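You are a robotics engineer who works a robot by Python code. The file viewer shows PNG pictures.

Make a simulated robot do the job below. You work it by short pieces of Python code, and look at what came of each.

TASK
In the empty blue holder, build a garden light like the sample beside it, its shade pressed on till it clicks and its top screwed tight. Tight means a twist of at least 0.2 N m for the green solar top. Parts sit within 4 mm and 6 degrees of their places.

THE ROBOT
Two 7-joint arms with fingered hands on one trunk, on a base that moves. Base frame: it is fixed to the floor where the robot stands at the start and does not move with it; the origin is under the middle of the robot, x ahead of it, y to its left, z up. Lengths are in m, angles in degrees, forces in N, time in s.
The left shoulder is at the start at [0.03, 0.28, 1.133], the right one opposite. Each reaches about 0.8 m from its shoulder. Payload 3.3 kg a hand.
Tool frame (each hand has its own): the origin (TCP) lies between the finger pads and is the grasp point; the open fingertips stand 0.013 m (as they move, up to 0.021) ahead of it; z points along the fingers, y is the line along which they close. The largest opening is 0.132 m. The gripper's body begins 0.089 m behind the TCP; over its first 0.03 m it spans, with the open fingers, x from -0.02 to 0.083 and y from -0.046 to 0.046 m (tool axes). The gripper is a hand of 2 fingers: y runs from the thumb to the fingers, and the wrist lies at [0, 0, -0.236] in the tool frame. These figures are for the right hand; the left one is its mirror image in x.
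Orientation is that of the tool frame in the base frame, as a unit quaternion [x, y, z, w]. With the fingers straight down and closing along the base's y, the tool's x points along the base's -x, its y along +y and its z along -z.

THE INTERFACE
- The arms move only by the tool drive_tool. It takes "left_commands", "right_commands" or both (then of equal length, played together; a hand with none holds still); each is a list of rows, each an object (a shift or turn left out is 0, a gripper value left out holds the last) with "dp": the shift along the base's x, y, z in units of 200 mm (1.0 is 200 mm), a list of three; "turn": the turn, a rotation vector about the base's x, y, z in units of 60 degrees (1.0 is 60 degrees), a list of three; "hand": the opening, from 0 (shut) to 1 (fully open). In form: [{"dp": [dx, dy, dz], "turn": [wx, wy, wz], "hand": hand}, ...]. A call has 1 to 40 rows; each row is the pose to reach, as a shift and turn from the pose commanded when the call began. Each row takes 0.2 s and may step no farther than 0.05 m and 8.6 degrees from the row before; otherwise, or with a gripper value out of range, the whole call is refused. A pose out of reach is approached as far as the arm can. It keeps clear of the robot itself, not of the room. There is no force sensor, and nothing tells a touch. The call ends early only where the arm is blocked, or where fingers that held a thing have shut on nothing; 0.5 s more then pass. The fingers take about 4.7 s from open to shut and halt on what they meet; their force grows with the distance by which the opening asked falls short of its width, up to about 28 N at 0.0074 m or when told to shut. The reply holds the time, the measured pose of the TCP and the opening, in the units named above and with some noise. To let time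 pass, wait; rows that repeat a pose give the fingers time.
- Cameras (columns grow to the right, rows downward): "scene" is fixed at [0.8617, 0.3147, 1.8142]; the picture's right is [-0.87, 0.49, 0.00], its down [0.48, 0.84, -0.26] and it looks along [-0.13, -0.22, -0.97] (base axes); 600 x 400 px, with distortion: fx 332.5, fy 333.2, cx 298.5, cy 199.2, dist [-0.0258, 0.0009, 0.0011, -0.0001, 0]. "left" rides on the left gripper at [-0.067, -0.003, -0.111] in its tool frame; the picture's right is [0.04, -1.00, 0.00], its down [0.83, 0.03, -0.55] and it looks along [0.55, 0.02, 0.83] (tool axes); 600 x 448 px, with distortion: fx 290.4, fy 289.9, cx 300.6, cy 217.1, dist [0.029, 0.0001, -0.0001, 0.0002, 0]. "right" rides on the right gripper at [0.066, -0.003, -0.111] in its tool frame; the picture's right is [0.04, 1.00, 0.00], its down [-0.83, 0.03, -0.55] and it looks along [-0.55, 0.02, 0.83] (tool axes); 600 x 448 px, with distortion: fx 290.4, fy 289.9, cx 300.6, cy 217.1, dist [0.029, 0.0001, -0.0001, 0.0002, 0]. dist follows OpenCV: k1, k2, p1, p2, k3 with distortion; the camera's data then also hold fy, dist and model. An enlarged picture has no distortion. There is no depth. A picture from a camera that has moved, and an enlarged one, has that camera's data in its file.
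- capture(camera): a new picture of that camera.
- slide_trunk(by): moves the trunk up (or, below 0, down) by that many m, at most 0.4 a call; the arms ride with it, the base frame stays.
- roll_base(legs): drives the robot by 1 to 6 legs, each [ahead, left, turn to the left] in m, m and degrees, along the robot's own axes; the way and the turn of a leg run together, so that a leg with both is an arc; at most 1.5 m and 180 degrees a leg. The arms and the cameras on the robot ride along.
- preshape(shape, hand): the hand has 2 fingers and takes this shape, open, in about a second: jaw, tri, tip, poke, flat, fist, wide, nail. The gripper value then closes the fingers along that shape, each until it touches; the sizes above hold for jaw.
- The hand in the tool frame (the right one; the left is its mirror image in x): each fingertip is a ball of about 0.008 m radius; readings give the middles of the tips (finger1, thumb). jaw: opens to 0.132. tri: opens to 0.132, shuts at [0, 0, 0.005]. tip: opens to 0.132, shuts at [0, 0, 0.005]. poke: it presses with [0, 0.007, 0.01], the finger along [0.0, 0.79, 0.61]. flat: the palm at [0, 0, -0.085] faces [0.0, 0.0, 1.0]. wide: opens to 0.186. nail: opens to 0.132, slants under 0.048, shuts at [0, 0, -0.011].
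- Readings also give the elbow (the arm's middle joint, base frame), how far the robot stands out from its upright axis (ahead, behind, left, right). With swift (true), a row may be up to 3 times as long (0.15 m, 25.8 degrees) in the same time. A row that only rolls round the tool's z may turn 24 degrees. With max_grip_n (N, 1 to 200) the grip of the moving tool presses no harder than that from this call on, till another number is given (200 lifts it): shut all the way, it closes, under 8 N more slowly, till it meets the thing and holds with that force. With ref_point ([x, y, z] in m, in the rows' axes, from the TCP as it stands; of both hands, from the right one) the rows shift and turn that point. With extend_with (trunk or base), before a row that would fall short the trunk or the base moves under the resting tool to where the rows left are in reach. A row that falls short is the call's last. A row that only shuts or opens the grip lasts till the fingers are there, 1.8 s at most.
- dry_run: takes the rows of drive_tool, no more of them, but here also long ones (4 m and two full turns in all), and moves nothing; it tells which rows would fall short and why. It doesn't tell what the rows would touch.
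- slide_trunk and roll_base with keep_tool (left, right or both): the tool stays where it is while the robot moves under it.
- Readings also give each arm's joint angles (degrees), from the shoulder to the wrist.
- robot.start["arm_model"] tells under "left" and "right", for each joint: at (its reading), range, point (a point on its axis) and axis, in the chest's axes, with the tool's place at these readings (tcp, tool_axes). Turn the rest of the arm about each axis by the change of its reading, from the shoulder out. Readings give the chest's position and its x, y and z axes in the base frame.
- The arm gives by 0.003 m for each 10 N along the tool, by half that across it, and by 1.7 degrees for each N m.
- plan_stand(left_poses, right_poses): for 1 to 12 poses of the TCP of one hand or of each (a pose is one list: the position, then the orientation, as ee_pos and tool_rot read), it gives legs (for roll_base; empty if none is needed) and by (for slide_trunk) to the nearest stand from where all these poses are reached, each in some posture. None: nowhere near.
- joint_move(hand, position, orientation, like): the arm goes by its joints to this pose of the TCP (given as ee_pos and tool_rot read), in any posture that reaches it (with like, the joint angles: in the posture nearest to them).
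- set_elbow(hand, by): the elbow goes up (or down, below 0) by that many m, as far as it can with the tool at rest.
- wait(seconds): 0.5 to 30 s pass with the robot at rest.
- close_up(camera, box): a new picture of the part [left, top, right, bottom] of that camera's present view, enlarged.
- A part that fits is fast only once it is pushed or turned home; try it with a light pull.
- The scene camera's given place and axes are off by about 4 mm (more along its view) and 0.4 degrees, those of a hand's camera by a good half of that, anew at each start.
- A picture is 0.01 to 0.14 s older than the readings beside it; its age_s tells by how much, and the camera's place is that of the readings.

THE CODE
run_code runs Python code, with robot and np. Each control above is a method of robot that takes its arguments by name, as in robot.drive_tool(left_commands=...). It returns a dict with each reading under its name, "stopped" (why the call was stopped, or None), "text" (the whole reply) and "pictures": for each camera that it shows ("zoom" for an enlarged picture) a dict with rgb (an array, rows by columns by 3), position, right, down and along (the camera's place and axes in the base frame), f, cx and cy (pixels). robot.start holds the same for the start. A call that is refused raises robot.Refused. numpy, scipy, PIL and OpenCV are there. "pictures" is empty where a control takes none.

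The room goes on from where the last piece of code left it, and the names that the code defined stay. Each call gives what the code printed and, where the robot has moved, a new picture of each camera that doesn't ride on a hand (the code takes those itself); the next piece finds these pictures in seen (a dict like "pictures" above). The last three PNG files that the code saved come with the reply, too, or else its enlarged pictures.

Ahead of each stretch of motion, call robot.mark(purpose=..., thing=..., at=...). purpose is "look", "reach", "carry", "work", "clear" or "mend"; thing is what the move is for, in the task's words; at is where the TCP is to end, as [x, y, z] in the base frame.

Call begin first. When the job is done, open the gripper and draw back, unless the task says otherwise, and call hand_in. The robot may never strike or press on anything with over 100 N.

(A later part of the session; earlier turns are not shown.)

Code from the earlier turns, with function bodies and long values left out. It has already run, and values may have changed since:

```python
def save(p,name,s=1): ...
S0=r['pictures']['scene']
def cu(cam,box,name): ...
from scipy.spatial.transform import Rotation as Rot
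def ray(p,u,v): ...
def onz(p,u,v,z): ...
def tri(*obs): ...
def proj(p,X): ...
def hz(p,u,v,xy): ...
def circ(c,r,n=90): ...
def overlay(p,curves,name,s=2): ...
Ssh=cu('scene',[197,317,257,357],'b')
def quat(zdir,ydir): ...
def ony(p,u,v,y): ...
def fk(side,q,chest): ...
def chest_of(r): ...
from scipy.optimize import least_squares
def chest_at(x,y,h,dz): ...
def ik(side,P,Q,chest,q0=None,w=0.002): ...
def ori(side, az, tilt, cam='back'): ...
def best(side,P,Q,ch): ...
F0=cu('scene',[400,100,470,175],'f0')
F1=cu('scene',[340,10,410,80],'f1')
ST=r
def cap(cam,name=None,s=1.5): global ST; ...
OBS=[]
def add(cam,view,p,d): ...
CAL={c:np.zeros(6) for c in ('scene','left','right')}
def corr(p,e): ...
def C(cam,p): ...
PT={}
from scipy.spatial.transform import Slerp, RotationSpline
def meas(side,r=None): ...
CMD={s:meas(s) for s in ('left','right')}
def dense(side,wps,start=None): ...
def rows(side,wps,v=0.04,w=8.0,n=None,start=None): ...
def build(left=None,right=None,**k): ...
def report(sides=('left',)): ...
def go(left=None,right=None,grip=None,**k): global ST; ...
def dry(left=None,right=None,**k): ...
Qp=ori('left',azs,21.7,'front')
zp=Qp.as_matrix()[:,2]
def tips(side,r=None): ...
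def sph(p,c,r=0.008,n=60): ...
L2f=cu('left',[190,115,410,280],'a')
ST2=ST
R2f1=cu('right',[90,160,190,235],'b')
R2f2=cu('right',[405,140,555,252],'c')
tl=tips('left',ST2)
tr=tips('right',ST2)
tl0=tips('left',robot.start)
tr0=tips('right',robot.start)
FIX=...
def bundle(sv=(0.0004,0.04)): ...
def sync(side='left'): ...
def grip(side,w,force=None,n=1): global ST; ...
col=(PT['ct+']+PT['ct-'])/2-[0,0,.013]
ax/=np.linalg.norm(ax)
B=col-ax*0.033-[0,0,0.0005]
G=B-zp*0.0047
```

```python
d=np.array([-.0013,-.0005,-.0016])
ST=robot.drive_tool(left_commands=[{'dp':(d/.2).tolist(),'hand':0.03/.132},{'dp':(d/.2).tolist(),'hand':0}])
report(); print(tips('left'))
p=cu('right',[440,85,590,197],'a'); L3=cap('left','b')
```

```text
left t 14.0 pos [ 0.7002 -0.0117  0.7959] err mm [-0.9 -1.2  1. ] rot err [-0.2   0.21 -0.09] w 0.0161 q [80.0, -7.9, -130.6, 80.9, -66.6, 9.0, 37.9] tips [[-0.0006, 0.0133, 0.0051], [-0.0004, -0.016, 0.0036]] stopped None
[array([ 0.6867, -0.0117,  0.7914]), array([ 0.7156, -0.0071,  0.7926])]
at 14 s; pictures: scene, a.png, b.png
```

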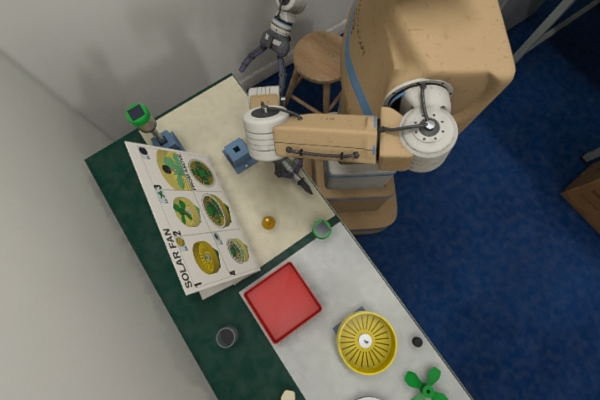

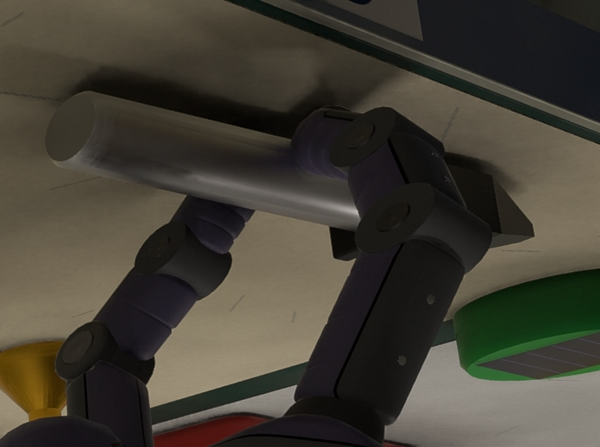

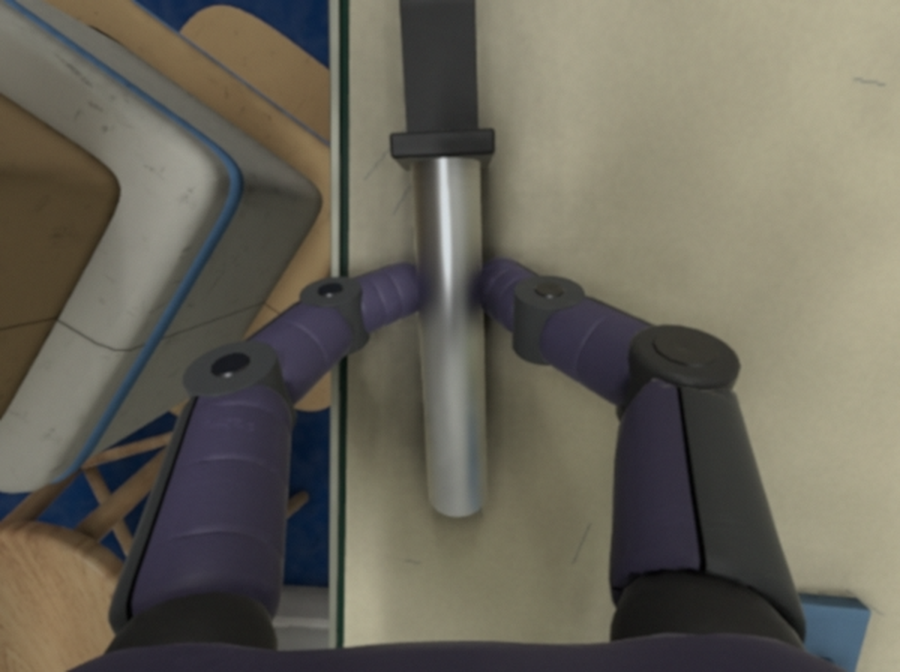

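```python
H=np.mean([PT[k] for k in ('h++','h+-','h-+','h--')],0)
e=(PT['p++']-PT['p+-'])+(PT['p-+']-PT['p--'])+(PT['t++']-PT['t+-'])+(PT['t-+']-PT['t--']); hy=np.degrees(np.arctan2(e[1],e[0]))-90; print(H,hy)
CMD['left']=(G+d,Qp)
Qi=ori('left',hy-90,70); zi=Qi.as_matrix()[:,2]
Pa=H+[0,0,0.108]-zi*0.0045
sl=Slerp([0,1],Rot.concatenate([Qp,Qi]))
W=[(G+d+[0,0,.06],Qp),([.75,-.06,.955],sl(.5)),(Pa,Qi)]
dry(left=W)
robot.mark(purpose='carry',thing='stake of the garden light',at=(H+[0,0,.04]).tolist())
go(left=W,v=0.035,w=7.5)
L4=cap('left','a'); R4=cap('right','b')
```

```text
[ 0.8239 -0.1536  0.8417] 5.102775362046785
15 every row is in reach
left fingertips at the last pose, as now bent (base frame): [[0.812, -0.156, 0.951], [0.84, -0.152, 0.951]]
time_s: 16.3
left_ee_pos: [0.7538, -0.0644, 0.9558]
left_tool_rot: [0.733, -0.641, 0.164, 0.158]
left_gripper_width: 0.0
left_shape: jaw
left_fingertips: [[0.0, 0.0051, 0.0057], [0.0008, -0.0082, 0.0048]]
left_joint angles: [96.3, 38.0, -112.3, 131.6, -49.1, -22.5, 29.8]
left_elbow: [0.8372, 0.2383, 1.2969]
right_ee_pos: [0.6573, -0.278, 0.9245]
right_tool_rot: [-0.201, 0.902, 0.083, 0.372]
right_gripper_width: 0.1319
right_shape: jaw
right_fingertips: [[0.0004, 0.0742, 0.005], [0.0004, -0.074, 0.0056]]
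right_joint angles: [72.8, 47.9, -113.5, 129.6, -12.0, -39.5, -8.8]
right_elbow: [0.3786, -0.5572, 1.2045]
left joints allow a turn about the tool's z of: [200.0, -140.0]
trunk travel left (down, up): [-0.563, 0.198]
robot x, y, heading: [0.3999, -0.0283, -27.3]
stands out: [0.419, 0.312, 0.507, 0.548]
chest position: [0.405, -0.0337, 1.2814]
chest axes: [[0.889, -0.4577, -0.012], [0.4577, 0.8891, 0.0002], [0.0106, -0.0057, 0.9999]]
stopped in row 10 (left hand): the held thing left the tool; the commanded pose is now the measured one
left t 16.3 pos [ 0.7538 -0.0644  0.9558] err mm [0. 0. 0.] rot err [0. 0. 0.] w 0.0 q [96.3, 38.0, -112.3, 131.6, -49.1, -22.5, 29.8] tips [[0.0, 0.0051, 0.0057], [0.0008, -0.0082, 0.0048]] stopped stopped in row 10 (left hand): the held thing left the tool; the commanded pose is now the measured one
at 16 s; pictures: scene, a.png, b.png
```

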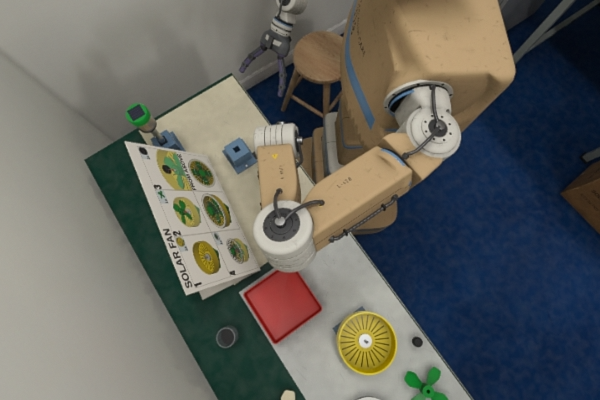

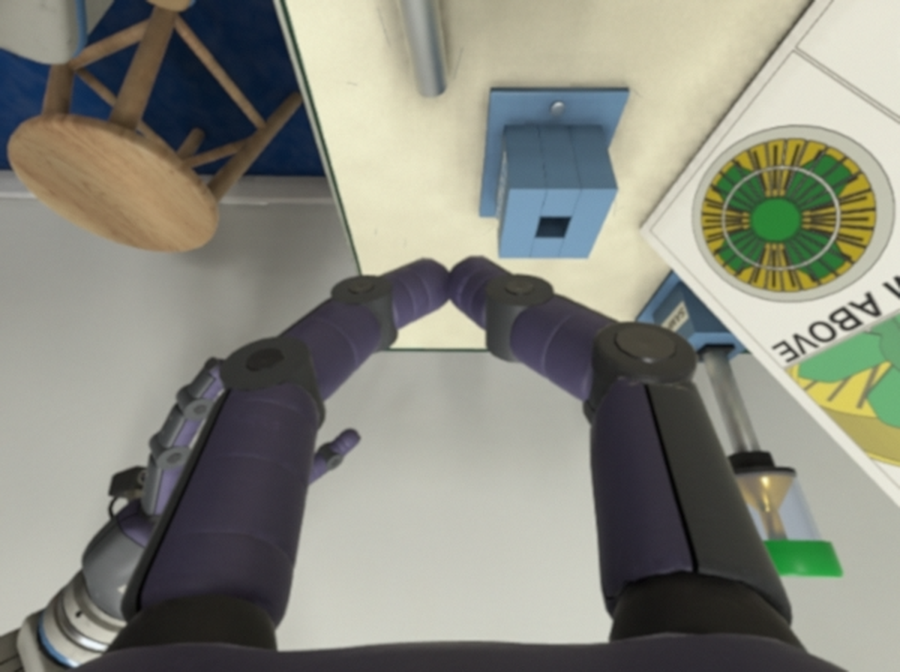

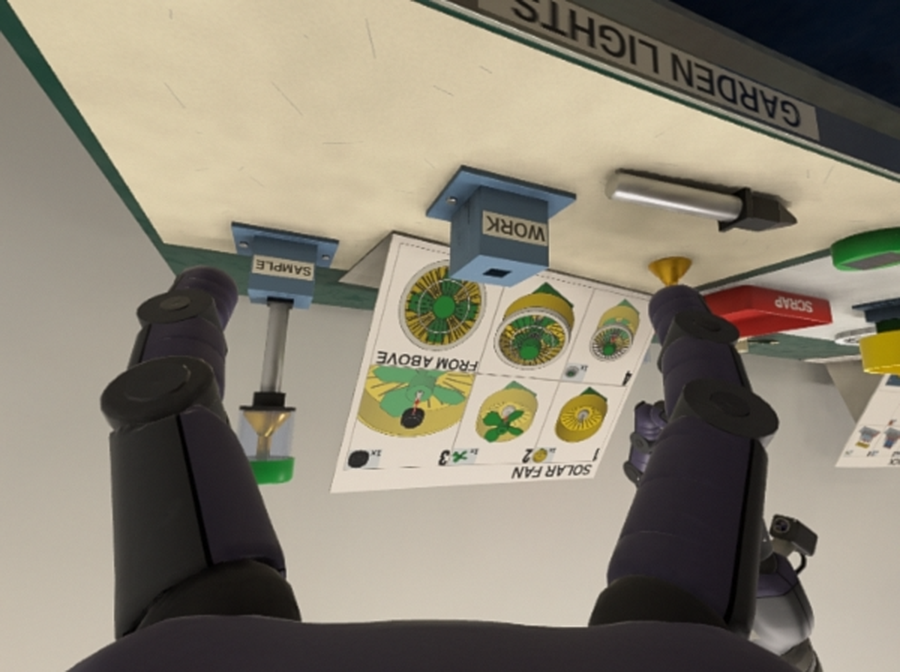

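```python
R4k=cu('right',[395,85,545,197],'a'); L4h=cu('left',[290,50,460,178],'b'); L4e=cu('left',[235,0,335,75],'c'); ST4=ST
```

```text
at 16 s; pictures: a.png, b.png, c.png
```

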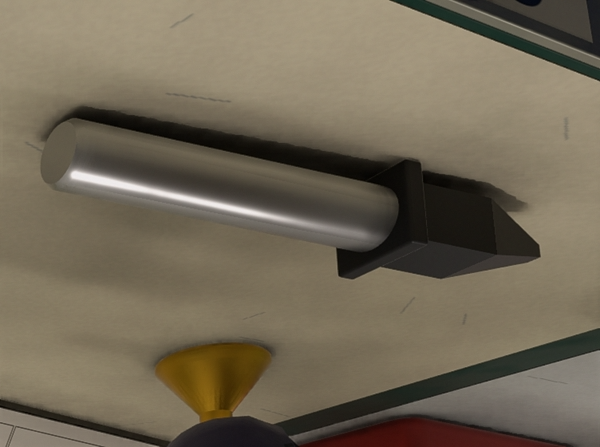

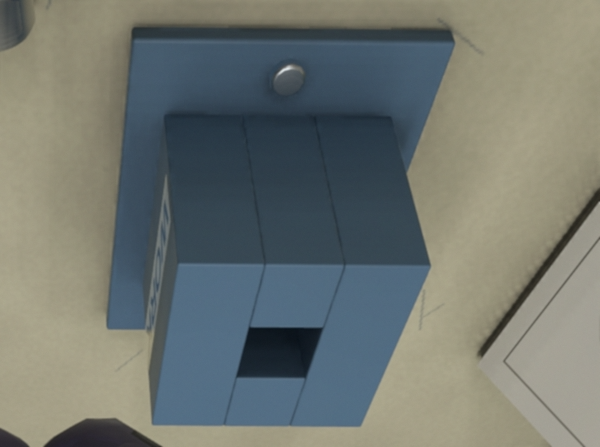

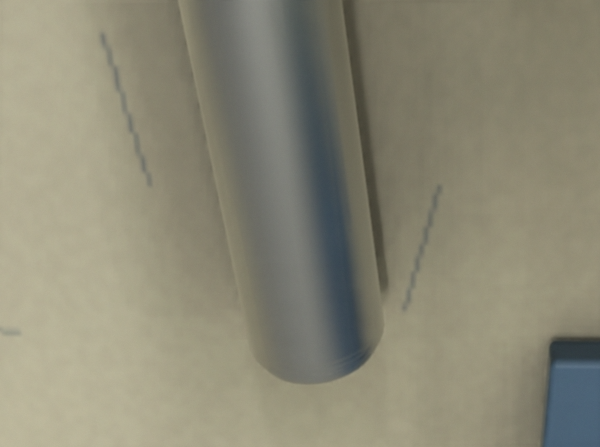

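```python
add('left','l4',L4h,{'t-+':(177,264),'t++':(430,266),'t+-':(361,425),'t--':(152,424),'h-+':(249,327),'h++':(323,328),'h+-':(305,377),'h--':(237,377),'p-+':(132,39),'p++':(454,42),'p--':(107,328)})
bundle()
H=np.mean([PT[k] for k in ('h++','h+-','h-+','h--')],0); print(H)
p=C('right',R4k); zc=PT['ct+'][2]
a1=onz(p,413,242,zc);a2=onz(p,339,276,zc);e1=onz(p,58,153,PT['end'][2]);t1=onz(p,537,254,PT['tip'][2])
print(a1,a2,e1,t1, onz(p,497,255,zc-.003),onz(p,442,278,zc-.003))
print(tri((p,58,153),(C('left',L4e),318,338)), onz(C('left',L4e),262,0,0.791))
col=(a1+a2)/2-[0,0,.013]; ax=col-e1; print(np.linalg.norm(ax)); ax/=np.linalg.norm(ax); azs=np.degrees(np.arctan2(ax[1],ax[0])); print(col,ax,azs)
print('sq end',((onz(p,497,255,zc-.003)+onz(p,442,278,zc-.003))/2-col)@ax,'tip',(t1-col)@ax)
Qp=ori('left',azs,21.7,'front'); zp=Qp.as_matrix()[:,2]
B=col+ax*0.0145; G=B-zp*.0047; print(B,G)
dry(left=[(G-zp*.035,Qp,0.04)])
```

```text
scene [ 0.6 -1.  -0.1] [ 0.2  -0.16  0.29]
left [0.6 3.6 3.6] [-0.03  0.18  0.05]
right [ 0.6 -2.6 -4.5] [-0.05  0.27 -0.08]
l1 [ 0.3  0.3 -0.3] [-0.03  0.03 -0.  ]
l2 [0.1 0.  0.5] [ 0.02  0.   -0.  ]
l4 [-0.5 -0.5 -0.2] [ 0.02 -0.03  0.01]
r0 [-0.3  0.5  0. ] [-0.02 -0.01  0.02]
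r1 [ 0.5  0.1 -0.3] [-0.    0.08  0.01]
r2 [-0.1 -0.2 -0.1] [ 0.01 -0.01 -0.04]
s [-0.2  0.1  0.1] [-0.02 -0.05  0.  ]
rms 0.8019102131345608 [('s', 'ct-', array([-3. , -0.6])), ('l2', 'p-+', array([1.9, 2.1])), ('r2', 'ct-', array([ 3.9, -0.7]))] [[0.3, 0.1], [0.1, 0.6], [1.3, -1.1], [0.3, -1.5], [-1.0, 1.7], [-0.6, -1.2], [0.7, 1.3], [0.2, -1.1], [0.4, 0.9], [-0.4, -2.1]]
[ 0.8243 -0.1537  0.8423]
[ 0.7136 -0.0076  0.8057] [ 0.7377 -0.0028  0.8057] [ 0.7479 -0.1063  0.7893] [0.7118 0.054  0.7957] [0.7102 0.0279 0.8027] [0.7272 0.0313 0.8027]
(array([ 0.748 , -0.1063,  0.7894]), [0.0001, 0.0001]) [ 0.7391 -0.0651  0.791 ]
0.1035272910951176
[ 0.7257 -0.0052  0.7927] [-0.2147  0.9761  0.0327] 102.40325981498388
sq end 0.035796220388596416 tip 0.06083188774678094
[0.7225 0.0089 0.7932] [0.7229 0.0072 0.7976]
8 every row is in reach
left fingertips at the last pose, as now bent (base frame): [[0.718, -0.005, 0.825], [0.731, -0.003, 0.826]]
at 16 s; pictures: scene
```

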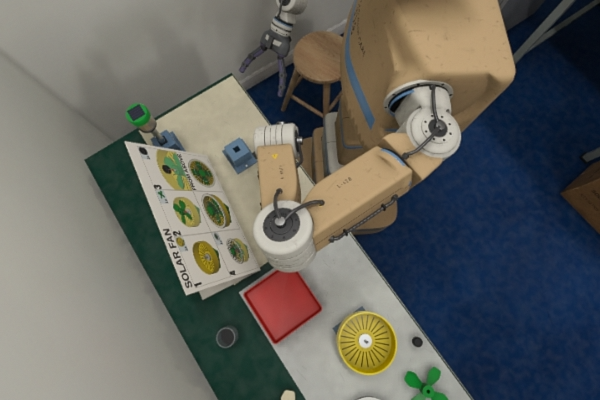

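```python
robot.mark(purpose='mend',thing='stake of the garden light',at=G.tolist())
go(left=[(G-zp*.04,Qp,0.04),(G,Qp,0.04)],v=0.02,w=7)
print(tips('left'))
p=cu('right',[395,85,545,197],'a'); L5=cap('left','b'); report()
```

```text
left t 19.1 pos [0.7219 0.0072 0.7986] err mm [-1. -0.  1.] rot err [-0.15  0.15  0.11] w 0.0412 q [80.7, -2.2, -129.0, 83.1, -67.9, 7.4, 36.3] tips [[-0.0002, 0.0278, 0.0042], [-0.0001, -0.0289, 0.0036]] stopped None
[array([0.6944, 0.0029, 0.7949]), array([0.7498, 0.0148, 0.7952])]
left t 19.1 pos [0.7219 0.0072 0.7986] err mm [-1. -0.  1.] rot err [-0.15  0.15  0.11] w 0.0412 q [80.7, -2.2, -129.0, 83.1, -67.9, 7.4, 36.3] tips [[-0.0002, 0.0278, 0.0042], [-0.0001, -0.0289, 0.0036]] stopped None
at 19 s; pictures: scene, a.png, b.png
```

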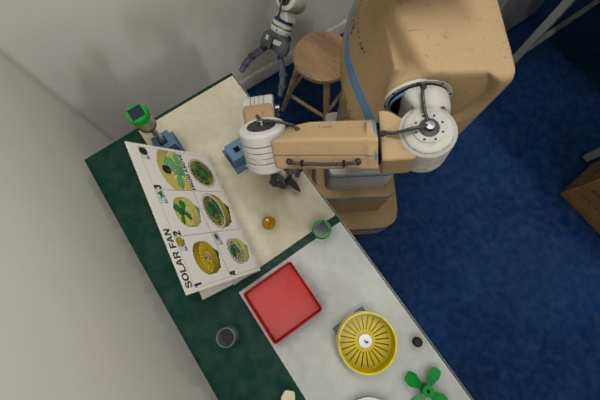

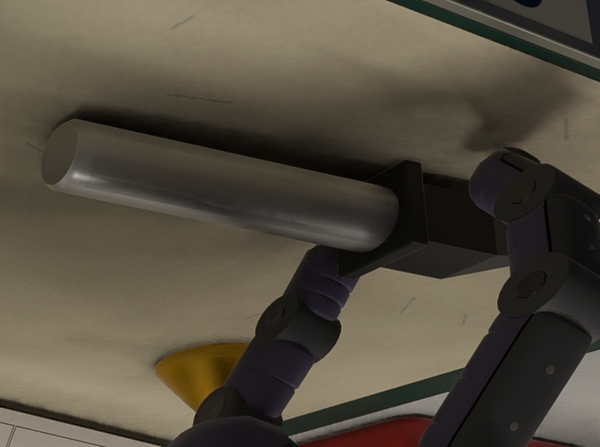

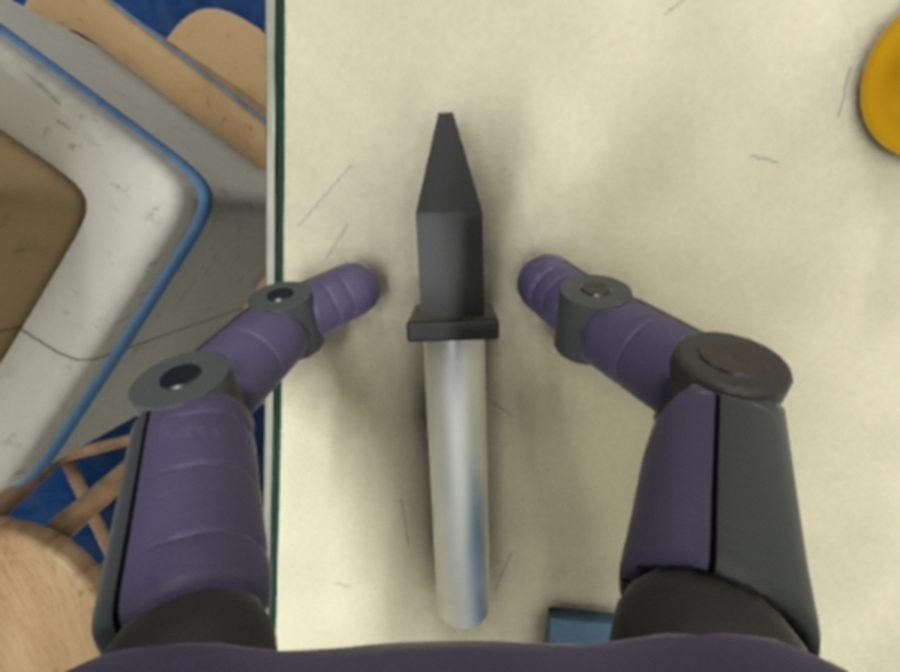

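```python
L5z=cu('left',[180,55,420,235],'c'); ST5=ST
d=np.array([.0005,0,-.002])
ST=robot.drive_tool(left_commands=[{'dp':(d/.2).tolist(),'hand':0.03/.132},{'dp':(d/.2).tolist(),'hand':0}],max_grip_n=22)
CMD['left']=(G+d,Qp); report(); print(tips('left'))
robot.mark(purpose='carry',thing='stake of the garden light',at=(H+[0,0,.012]).tolist())
go(left=[(G+d+[0,0,.02],Qp)],v=0.008)
p=cu('right',[395,85,545,197],'a'); L6=cap('left','b'); R6=p
```

```text
left t 21.0 pos [0.7227 0.0069 0.7975] err mm [-0.7 -0.3  1.9] rot err [-0.15  0.15  0.11] w 0.0156 q [80.5, -2.3, -129.2, 82.5, -67.7, 7.3, 36.0] tips [[0.0006, 0.0135, 0.0045], [0.0001, -0.0156, 0.0044]] stopped None
[array([0.7093, 0.005 , 0.7931]), array([0.7376, 0.0118, 0.7933])]
left t 22.2 pos [0.7233 0.0071 0.8162] err mm [-0.1 -0.1  0.6] rot err [-0.15  0.15  0.11] w 0.0153 q [83.1, -1.1, -127.3, 86.5, -69.4, 7.8, 37.6] tips [[0.0006, 0.0135, 0.0045], [0.0001, -0.0156, 0.0044]] stopped None
at 22 s; pictures: scene, c.png, a.png, b.png
```

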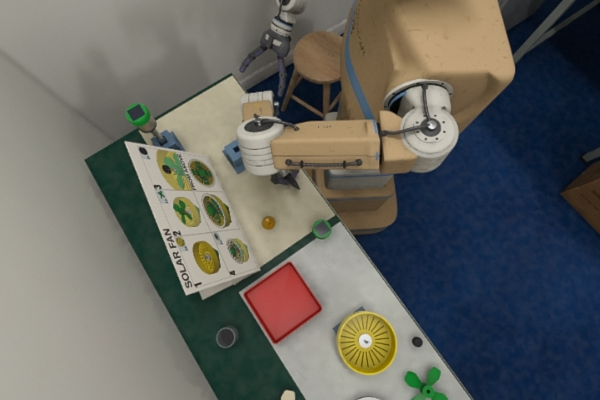

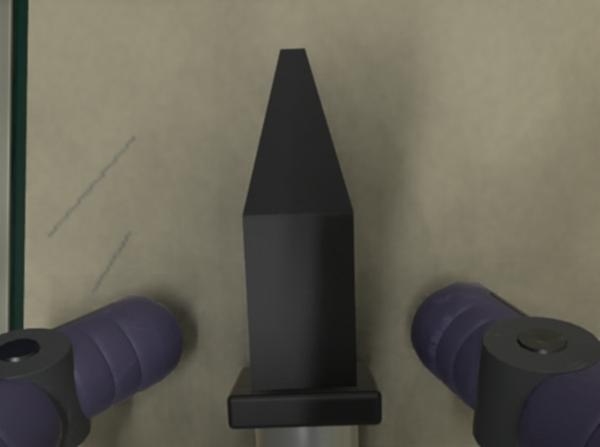

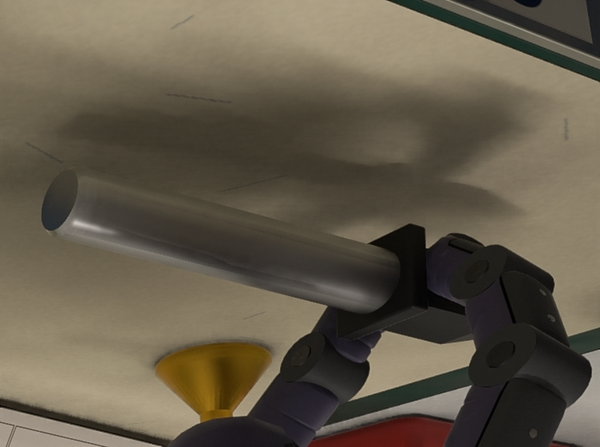

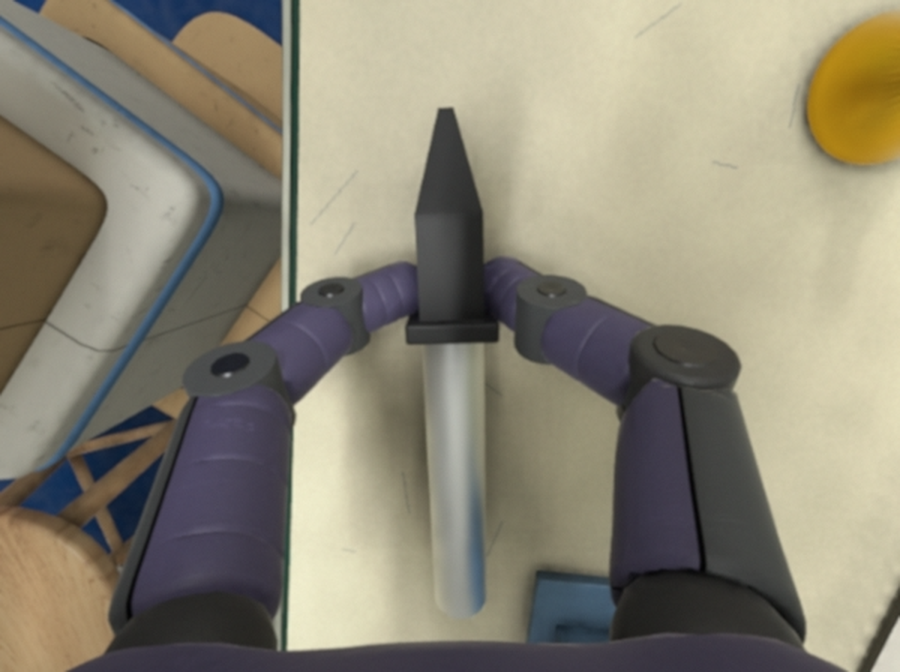

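```python
Qi=ori('left',hy-90,72); zi=Qi.as_matrix()[:,2]
Pa=H+[-0.001,0,0.062]-zi*0.0045
sl=Slerp([0,1],Rot.concatenate([Qp,Qi]))
W=[([.735,-.01,.875],sl(.25)),([.79,-.10,.925],sl(.75)),(Pa,Qi)]
dry(left=W)
go(left=W,v=0.025,w=6.5)
L7=cap('left','a'); R7=cap('right','b')
```

```text
14 every row is in reach
left fingertips at the last pose, as now bent (base frame): [[0.809, -0.156, 0.905], [0.838, -0.152, 0.905]]
left t 26.8 pos [ 0.8231 -0.1498  0.9076] err mm [ 0.2 -0.4  1.9] rot err [0.07 0.12 0.02] w 0.0148 q [55.9, 43.3, -112.8, 95.7, 24.8, 1.6, -30.9] tips [[0.0006, 0.0135, 0.0045], [0.0001, -0.0156, 0.0044]] stopped None
at 27 s; pictures: scene, a.png, b.png
```

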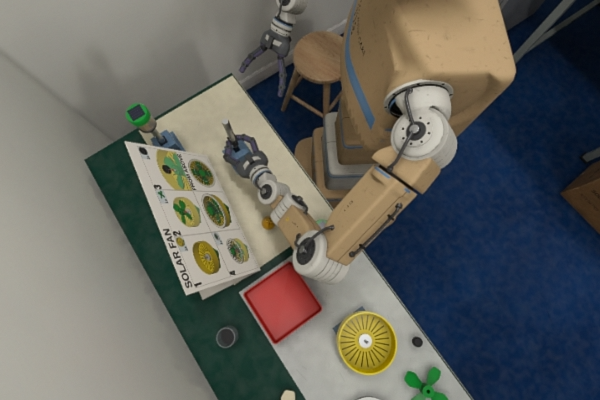

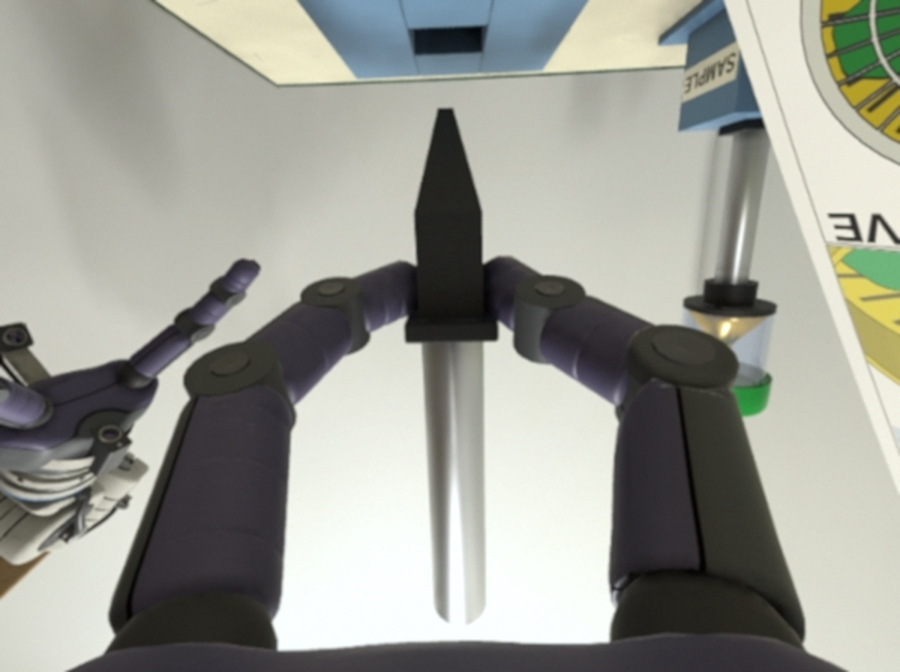

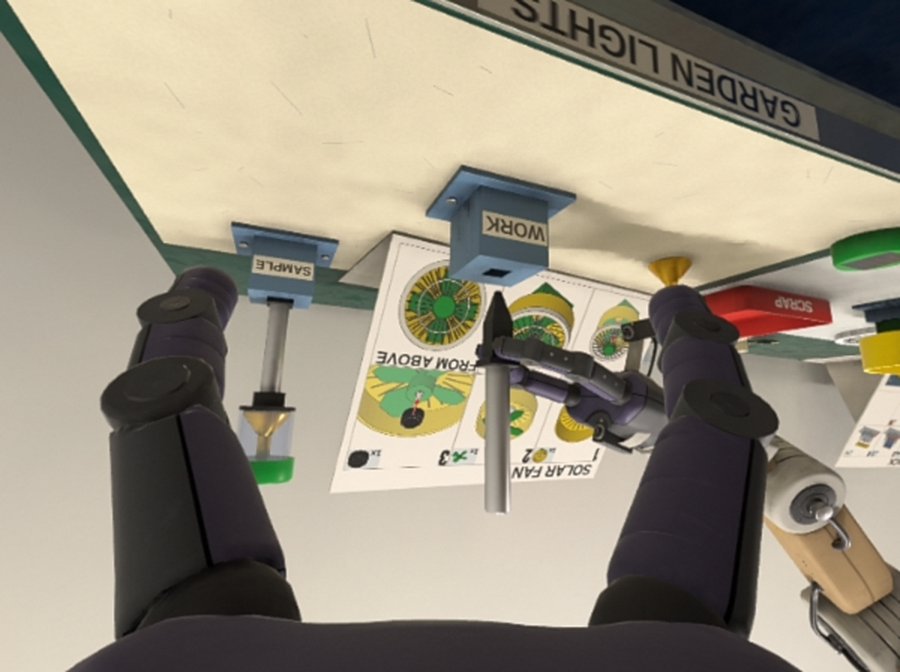

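```python
def line(a,b,n=40): return np.linspace(a,b,n)
Rh_=Rot.from_euler('z',hy,degrees=True)
def sq(c,h): 
    k=[c+Rh_.apply([sx*h,sy*h,0]) for sx,sy in ((-1,-1),(-1,1),(1,1),(1,-1),(-1,-1))]
    return np.concatenate([line(k[i],k[i+1],10) for i in range(4)])
vert=np.concatenate([line(H+Rh_.apply([sx*.009,sy*.009,0]),H+Rh_.apply([sx*.009,sy*.009,.07]),30) for sx in (-1,1) for sy in (-1,1)])
cur=[sq(H,.0094),vert,line(H,H+[0,0,.19],60),circ(H+[0,0,.182],.0095,30)]
R7z=cu('right',[215,170,450,346],'a'); overlay(C('right',R7z),cur,'a.png')
L7z=cu('left',[190,5,410,170],'b'); overlay(C('left',L7z),cur,'b.png')
overlay(C('left',L7),cur,'c.png')
```

```text
at 27 s; pictures: a.png, b.png, c.png
```

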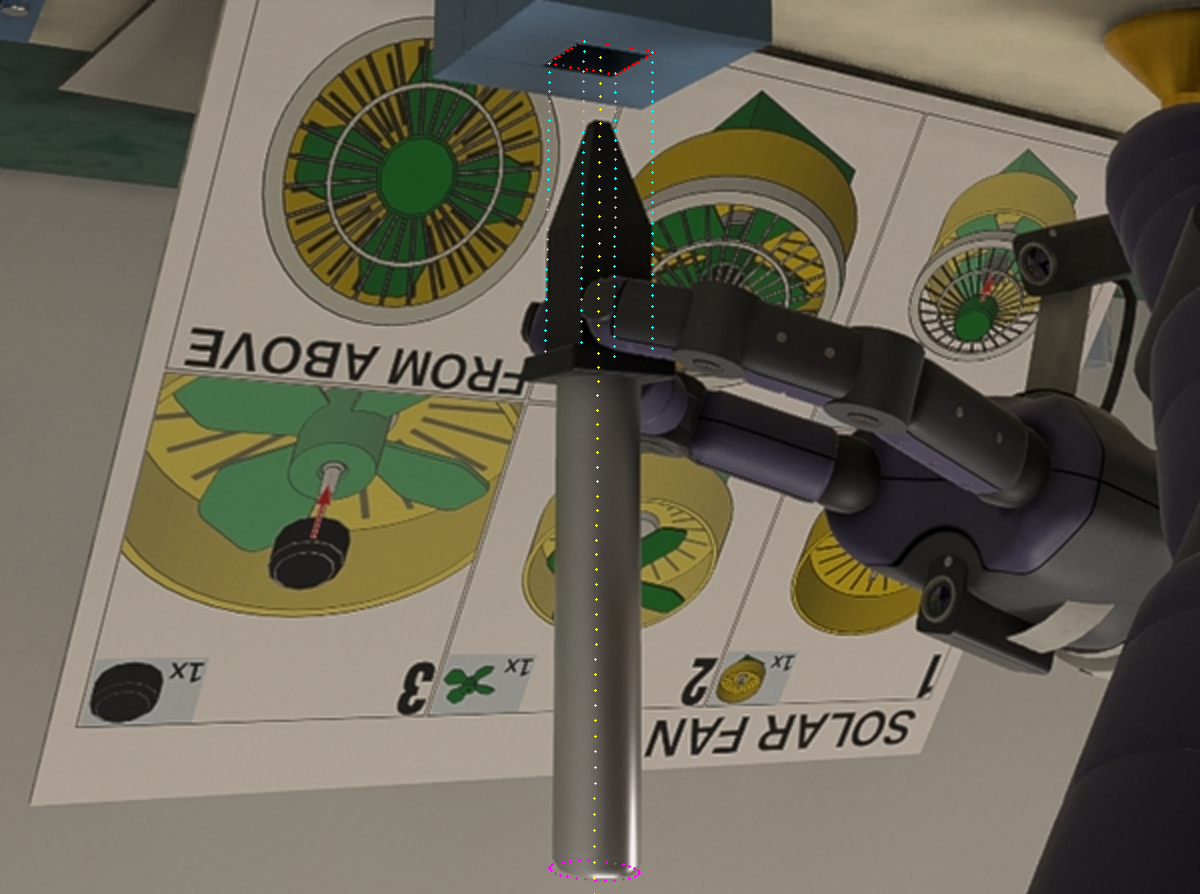

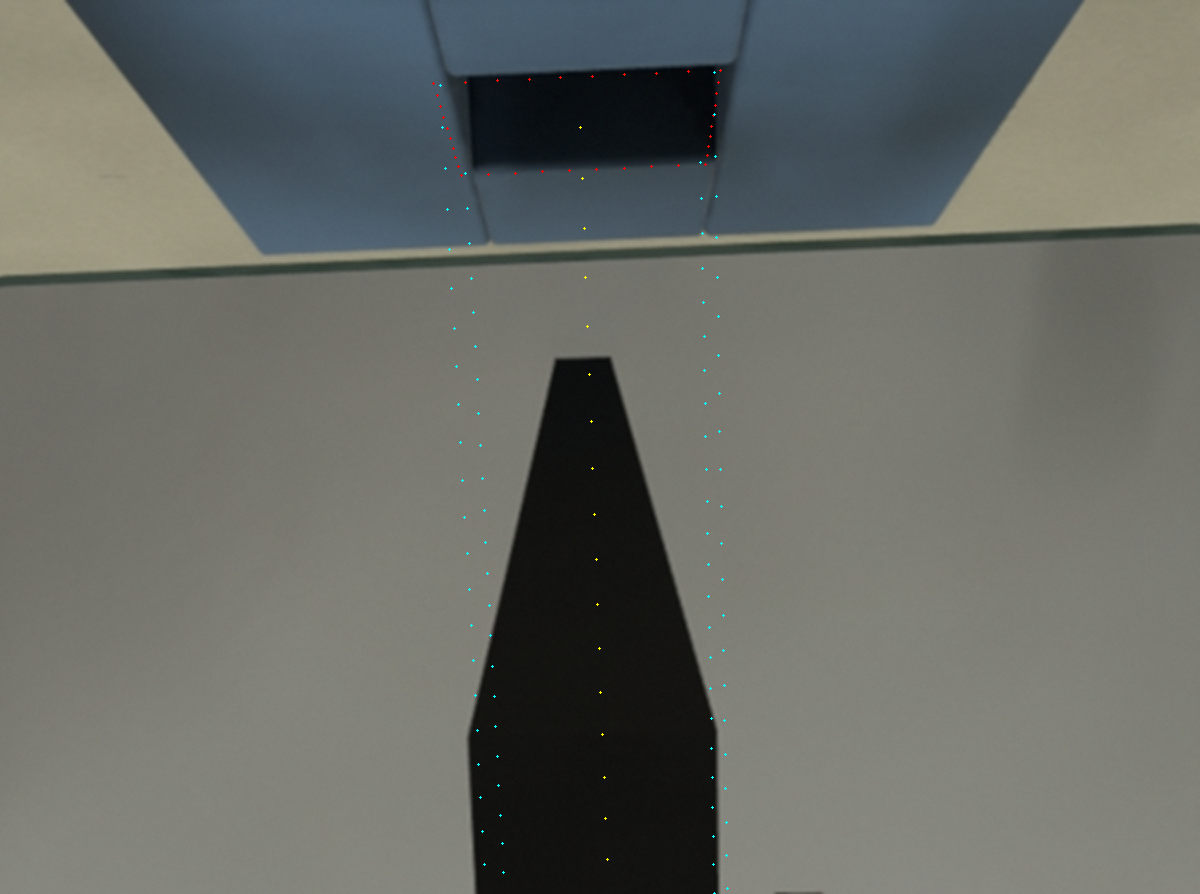

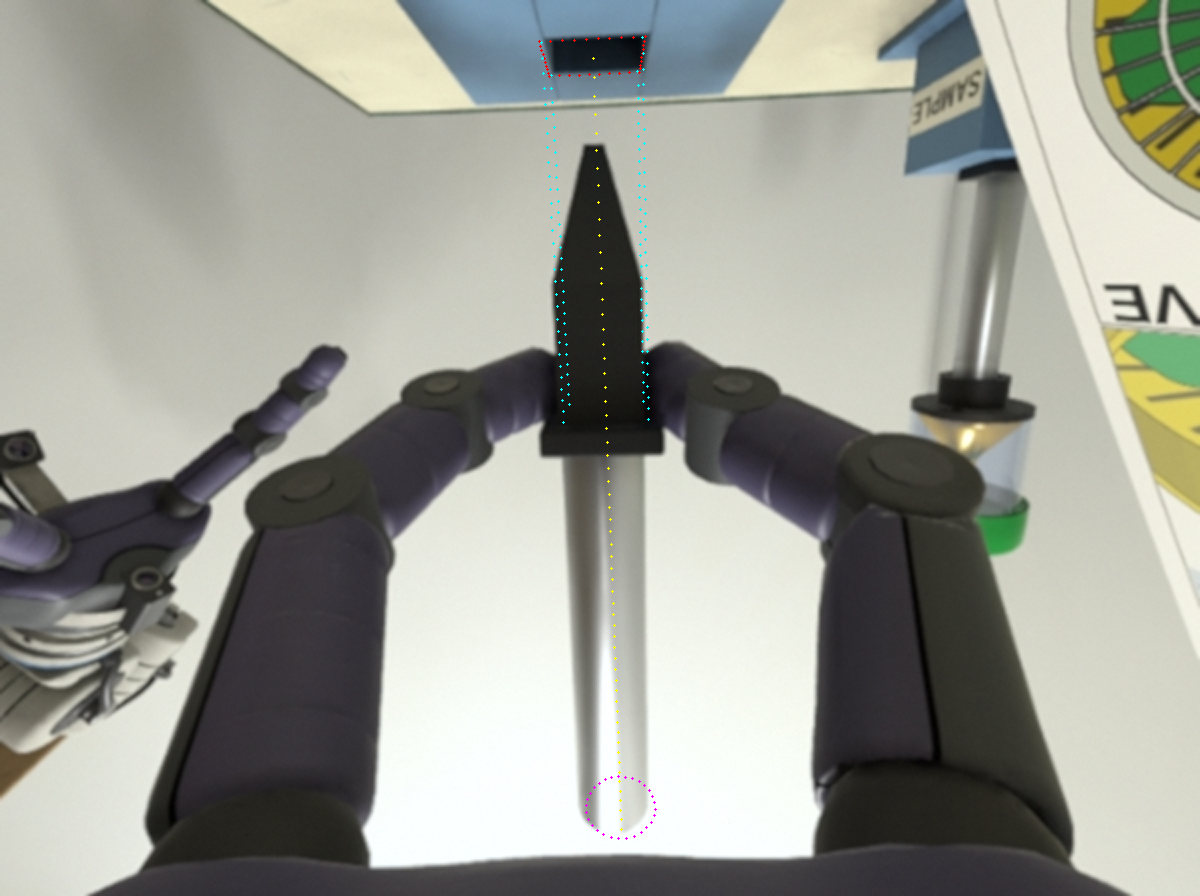

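```python
P1=Pa+[.0014,.0003,-.02]; P2=np.array([P1[0],P1[1],0.8535])
go(left=[(P1,Qi),(P2,Qi)],v=0.009)
print(tips('left'))
p=cu('right',[260,120,460,270],'a'); L8=cap('left','b')
```

```text
left t 28.7 pos [ 0.8242 -0.151   0.854 ] err mm [-0.1 -1.9  0.5] rot err [0.07 0.12 0.02] w 0.0148 q [48.6, 37.3, -111.4, 81.7, 28.1, 8.6, -30.5] tips [[0.0006, 0.0135, 0.0045], [0.0001, -0.0156, 0.0044]] stopped None
[array([ 0.8112, -0.1567,  0.8532]), array([ 0.8401, -0.1538,  0.8527])]
at 29 s; pictures: scene, a.png, b.png
```

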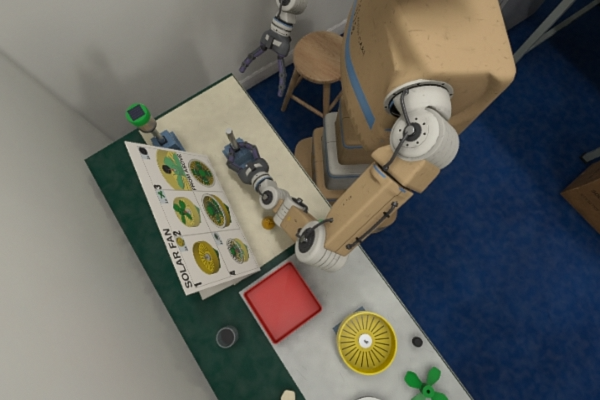

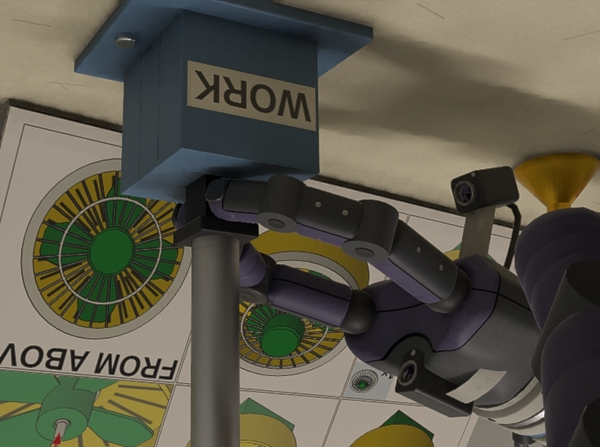

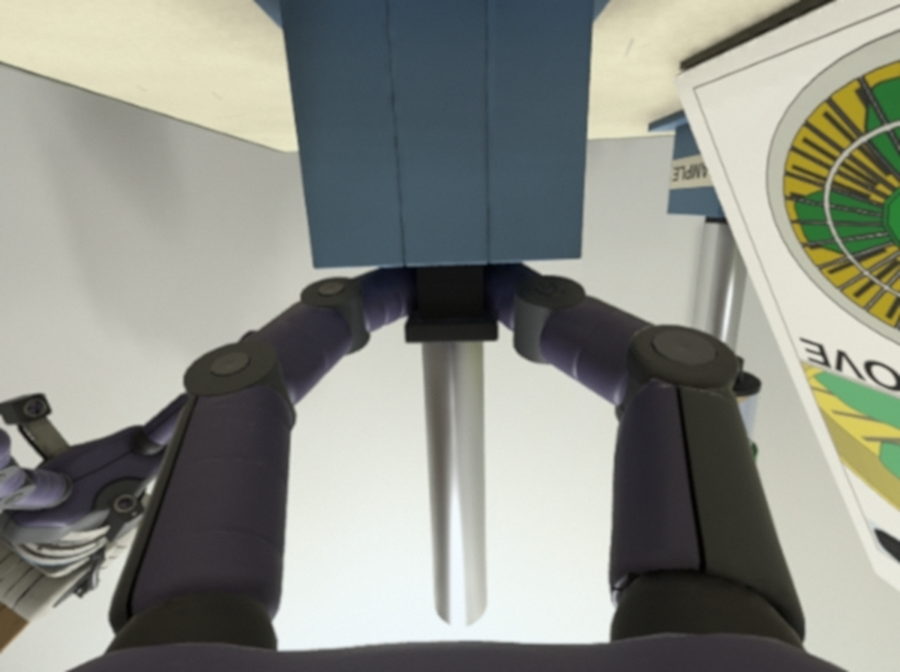

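```python
robot.mark(purpose='clear',thing='stake of the garden light',at=P2.tolist())
grip('left',0.042)
R9=cu('right',[225,150,435,307],'a'); L9=cap('left','b'); ST9=ST
L9z=cu('left',[160,215,440,425],'c')
```

```text
left t 29.9 pos [ 0.8245 -0.1509  0.8538] err mm [ 0.2 -1.8  0.3] rot err [0.07 0.12 0.02] w 0.0412 q [48.7, 37.3, -111.4, 81.7, 28.1, 8.5, -30.5] tips [[0.0002, 0.0286, 0.0063], [0.0002, -0.0306, 0.0048]] stopped None
at 30 s; pictures: scene, a.png, b.png, c.png
```

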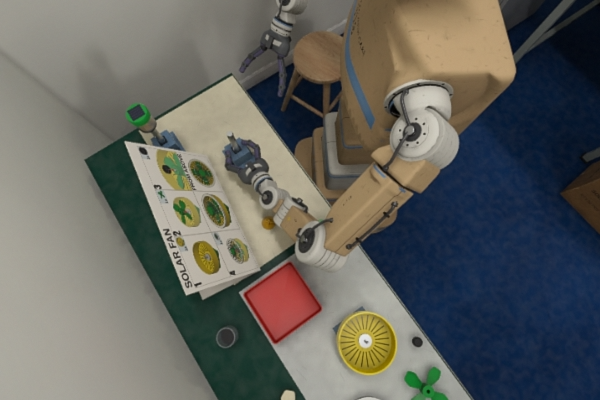

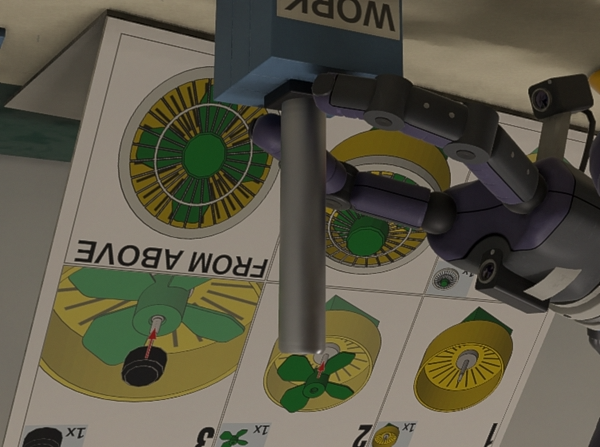

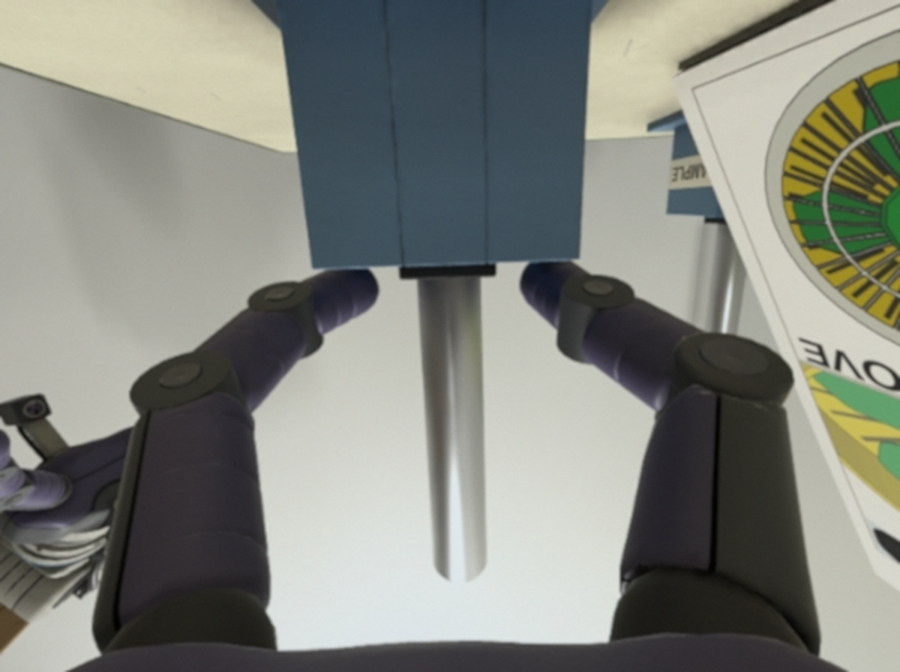

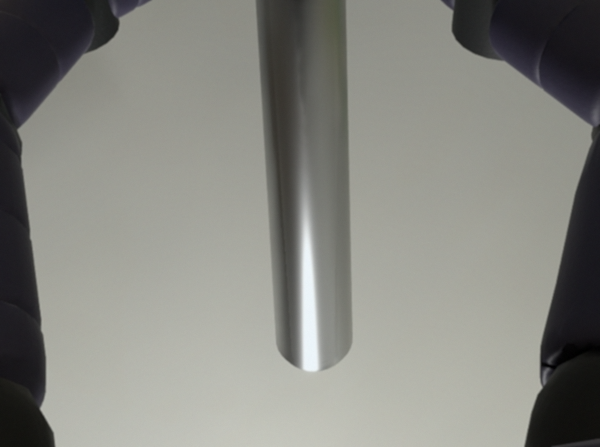

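```python
T=0.7797
p=C('scene',Ssh); cs=onz(p,326,173,T+.016); tt=hz(p,288,204,cs); print(cs,tt)
overlay(p,[circ(cs,.026),circ(tt,.026),circ(tt,.023)],'a.png')
S=C('scene',S0); Rr=C('right',R7)
s1=tri((S,124.5,141.5),(Rr,329/1.5,492/1.5)); s2=tri((S,186,295),(Rr,595/1.5,475/1.5)); print(s1,s2)
s3=onz(S,210,156,T);s4=onz(S,260,269,T);s5=onz(S,203,299,T); print(s3,s4,s5)
def quadpts(a,b,c,d,n=25): return np.concatenate([np.linspace(a+(d-a)*t,b+(c-b)*t,n) for t in np.linspace(0,1,n)])
OB={'sign':np.concatenate([quadpts(s1[0],s2[0],s4,s3),quadpts(s1[0],s2[0],s5,s3+s5-s4)]),
 'tray':quadpts(*[onz(S,*uv,T+.045) for uv in [(290,262),(321,309),(277,343),(244,295)]]),
 'post':np.concatenate([circ(H+[0,0,z],.01,8) for z in np.linspace(0,.11,12)]),'holder':quadpts(PT['t--'],PT['t-+'],PT['t++'],PT['t+-'],8),
 'cone':line(PT['cone'],PT['cone']-[0,0,.04],5),'fan':circ(onz(S,367,343,T+.1),.09),'table':quadpts(np.array([.68,-.4,T]),np.array([1.25,-.4,T]),np.array([1.2,.6,T]),np.array([.61,.6,T]),60)}
def handpts(side,P,Q,w):
    sx=-1 if side=='left' else 1; h=w/2+.008
    L=[((0,s*h,.005),.009) for s in (-1,1)]+[((0,s*(h+.015),-.017),.013) for s in (-1,1)]+[((0,s*max(h*.5+.038,.05),-.05),.015) for s in (-1,1)]+[((0,0,-.125),.046),((0,0,-.19),.045),((0,0,-.24),.05),((sx*.067,0,-.111),.024),((-sx*.04,0,-.1),.02)]
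    return [(P+Q.apply(c),r) for c,r in L]
def clear(side,W,w):
    P,Q,_=dense(side,W); out={k:9 for k in OB}
    for i in range(0,801,10):
        for c,r in handpts(side,P[i],Q[i],w):
            for k,o in OB.items(): out[k]=min(out[k],np.linalg.norm(o-c,axis=1).min()-r)
    print({k:round(float(v),3) for k,v in out.items()})
ch=chest_of(ST)
for t in (10,15,20,25): print(t,best('left',[cs[0],cs[1],T+.046],ori('left',10,t),ch))
Qs=ori('left',10,25); zs=Qs.as_matrix()[:,2]; Gs=np.array([cs[0],cs[1],T+.043])-zs*.0045
sl=Slerp([0,1],Rot.concatenate([Qi,Qs]))
W=[(P2-zi*.05+[0,0,.02],Qi,.042),([.81,.06,.96],sl(.35),.085),([.88,.29,.98],sl(.85),.085),(Gs-zs*.075,Qs,.085)]
clear('left',W,.085); dry(left=W)
```

```text
[1.0999 0.3252 0.7957] [1.0999 0.3265 0.8504]
(array([ 1.0692, -0.2194,  1.0458]), [0.0014, 0.0014]) (array([1.0883, 0.2011, 1.0449]), [0.0011, 0.0011])
[ 0.9095 -0.2064  0.7797] [0.9379 0.2038 0.7797] [1.1281 0.1968 0.7797]
10 (array([  68.1172,   36.2057, -147.    ,   10.9351,  -23.4888,   45.5327,
         61.8283]), np.float64(0.008811902307696769), np.float64(4.707499101641588e-08))
15 (array([  71.2517,   39.2392, -137.1085,   19.324 ,  -30.662 ,   33.3392,
         52.3059]), np.float64(0.00018812047375897715), np.float64(9.891519599716759))
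20 (array([ 65.3337,  47.796 , -91.4998,  28.1096, -46.614 ,   2.2591,
        21.7664]), np.float64(4.2878790019439954e-05), np.float64(26.109564775441484))
25 (array([ 53.9823,  55.0373, -69.1636,  43.6429, -44.4833, -14.558 ,
        16.3579]), np.float64(4.572650013399526e-06), np.float64(39.51670982955823))
{'sign': 0.037, 'tray': 0.08, 'post': 0.032, 'holder': 0.014, 'cone': 0.058, 'fan': 0.136, 'table': 0.021}
20 left hand would fall short: row 9, 10, 11 (row 9: joint 4 at its end (1 is at the shoulder); short by 0.03 m and 5.0 degrees; another posture of the arm reaches the last pose; with extend_with the robot looks for a place from which the rows are in reach)
left fingertips at the last pose, as now bent (base frame): [[1.073, 0.291, 0.89], [1.063, 0.349, 0.891]]
at 30 s; pictures: scene, a.png
```

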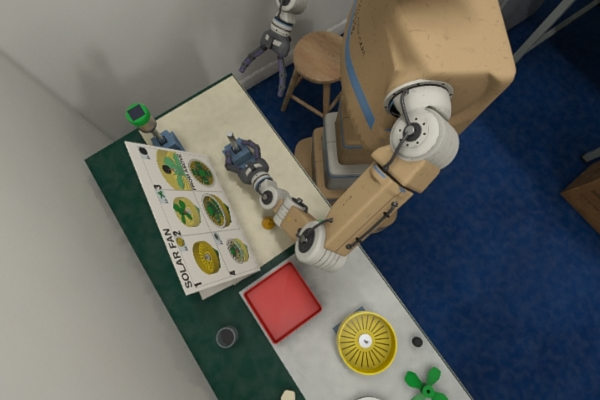

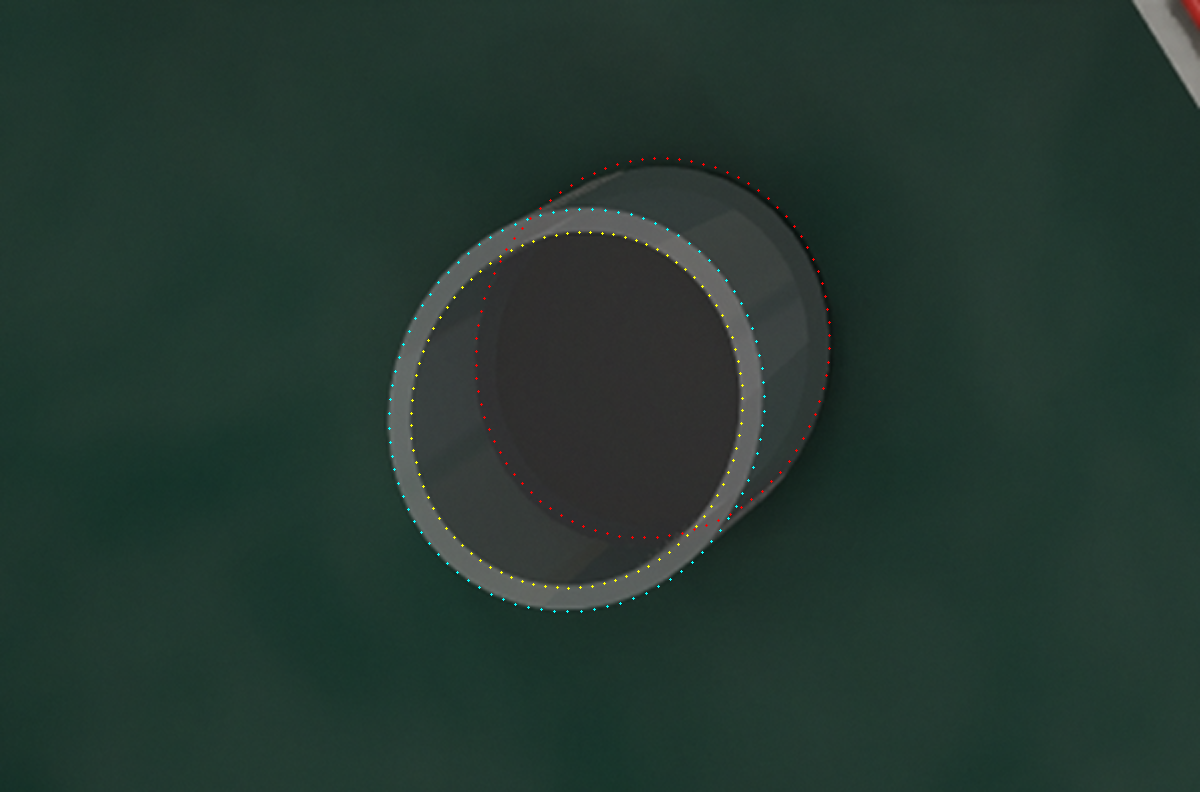

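```python
SH=np.array([1.0999,0.3265,T])
Qs=ori('left',5,22); zs=Qs.as_matrix()[:,2]; Gs=SH+[0,0,.043]-zs*.0045
W=[(P2-zi*.05+[0,0,.02],ori('left',hy-90,68),.042),([.83,.06,.925],ori('left',-80,35),.085),([.905,.28,.93],ori('left',-40,20),.085),(Gs-zs*.075,Qs,.085)]
clear('left',W,.085); dry(left=W+[(Gs,Qs)])
```

```text
{'sign': 0.041, 'tray': 0.071, 'post': 0.032, 'holder': 0.014, 'cone': 0.059, 'fan': 0.136, 'table': 0.021}
21 every row is in reach
left fingertips at the last pose, as now bent (base frame): [[1.102, 0.297, 0.822], [1.096, 0.356, 0.823]]
at 30 s; pictures: scene
```

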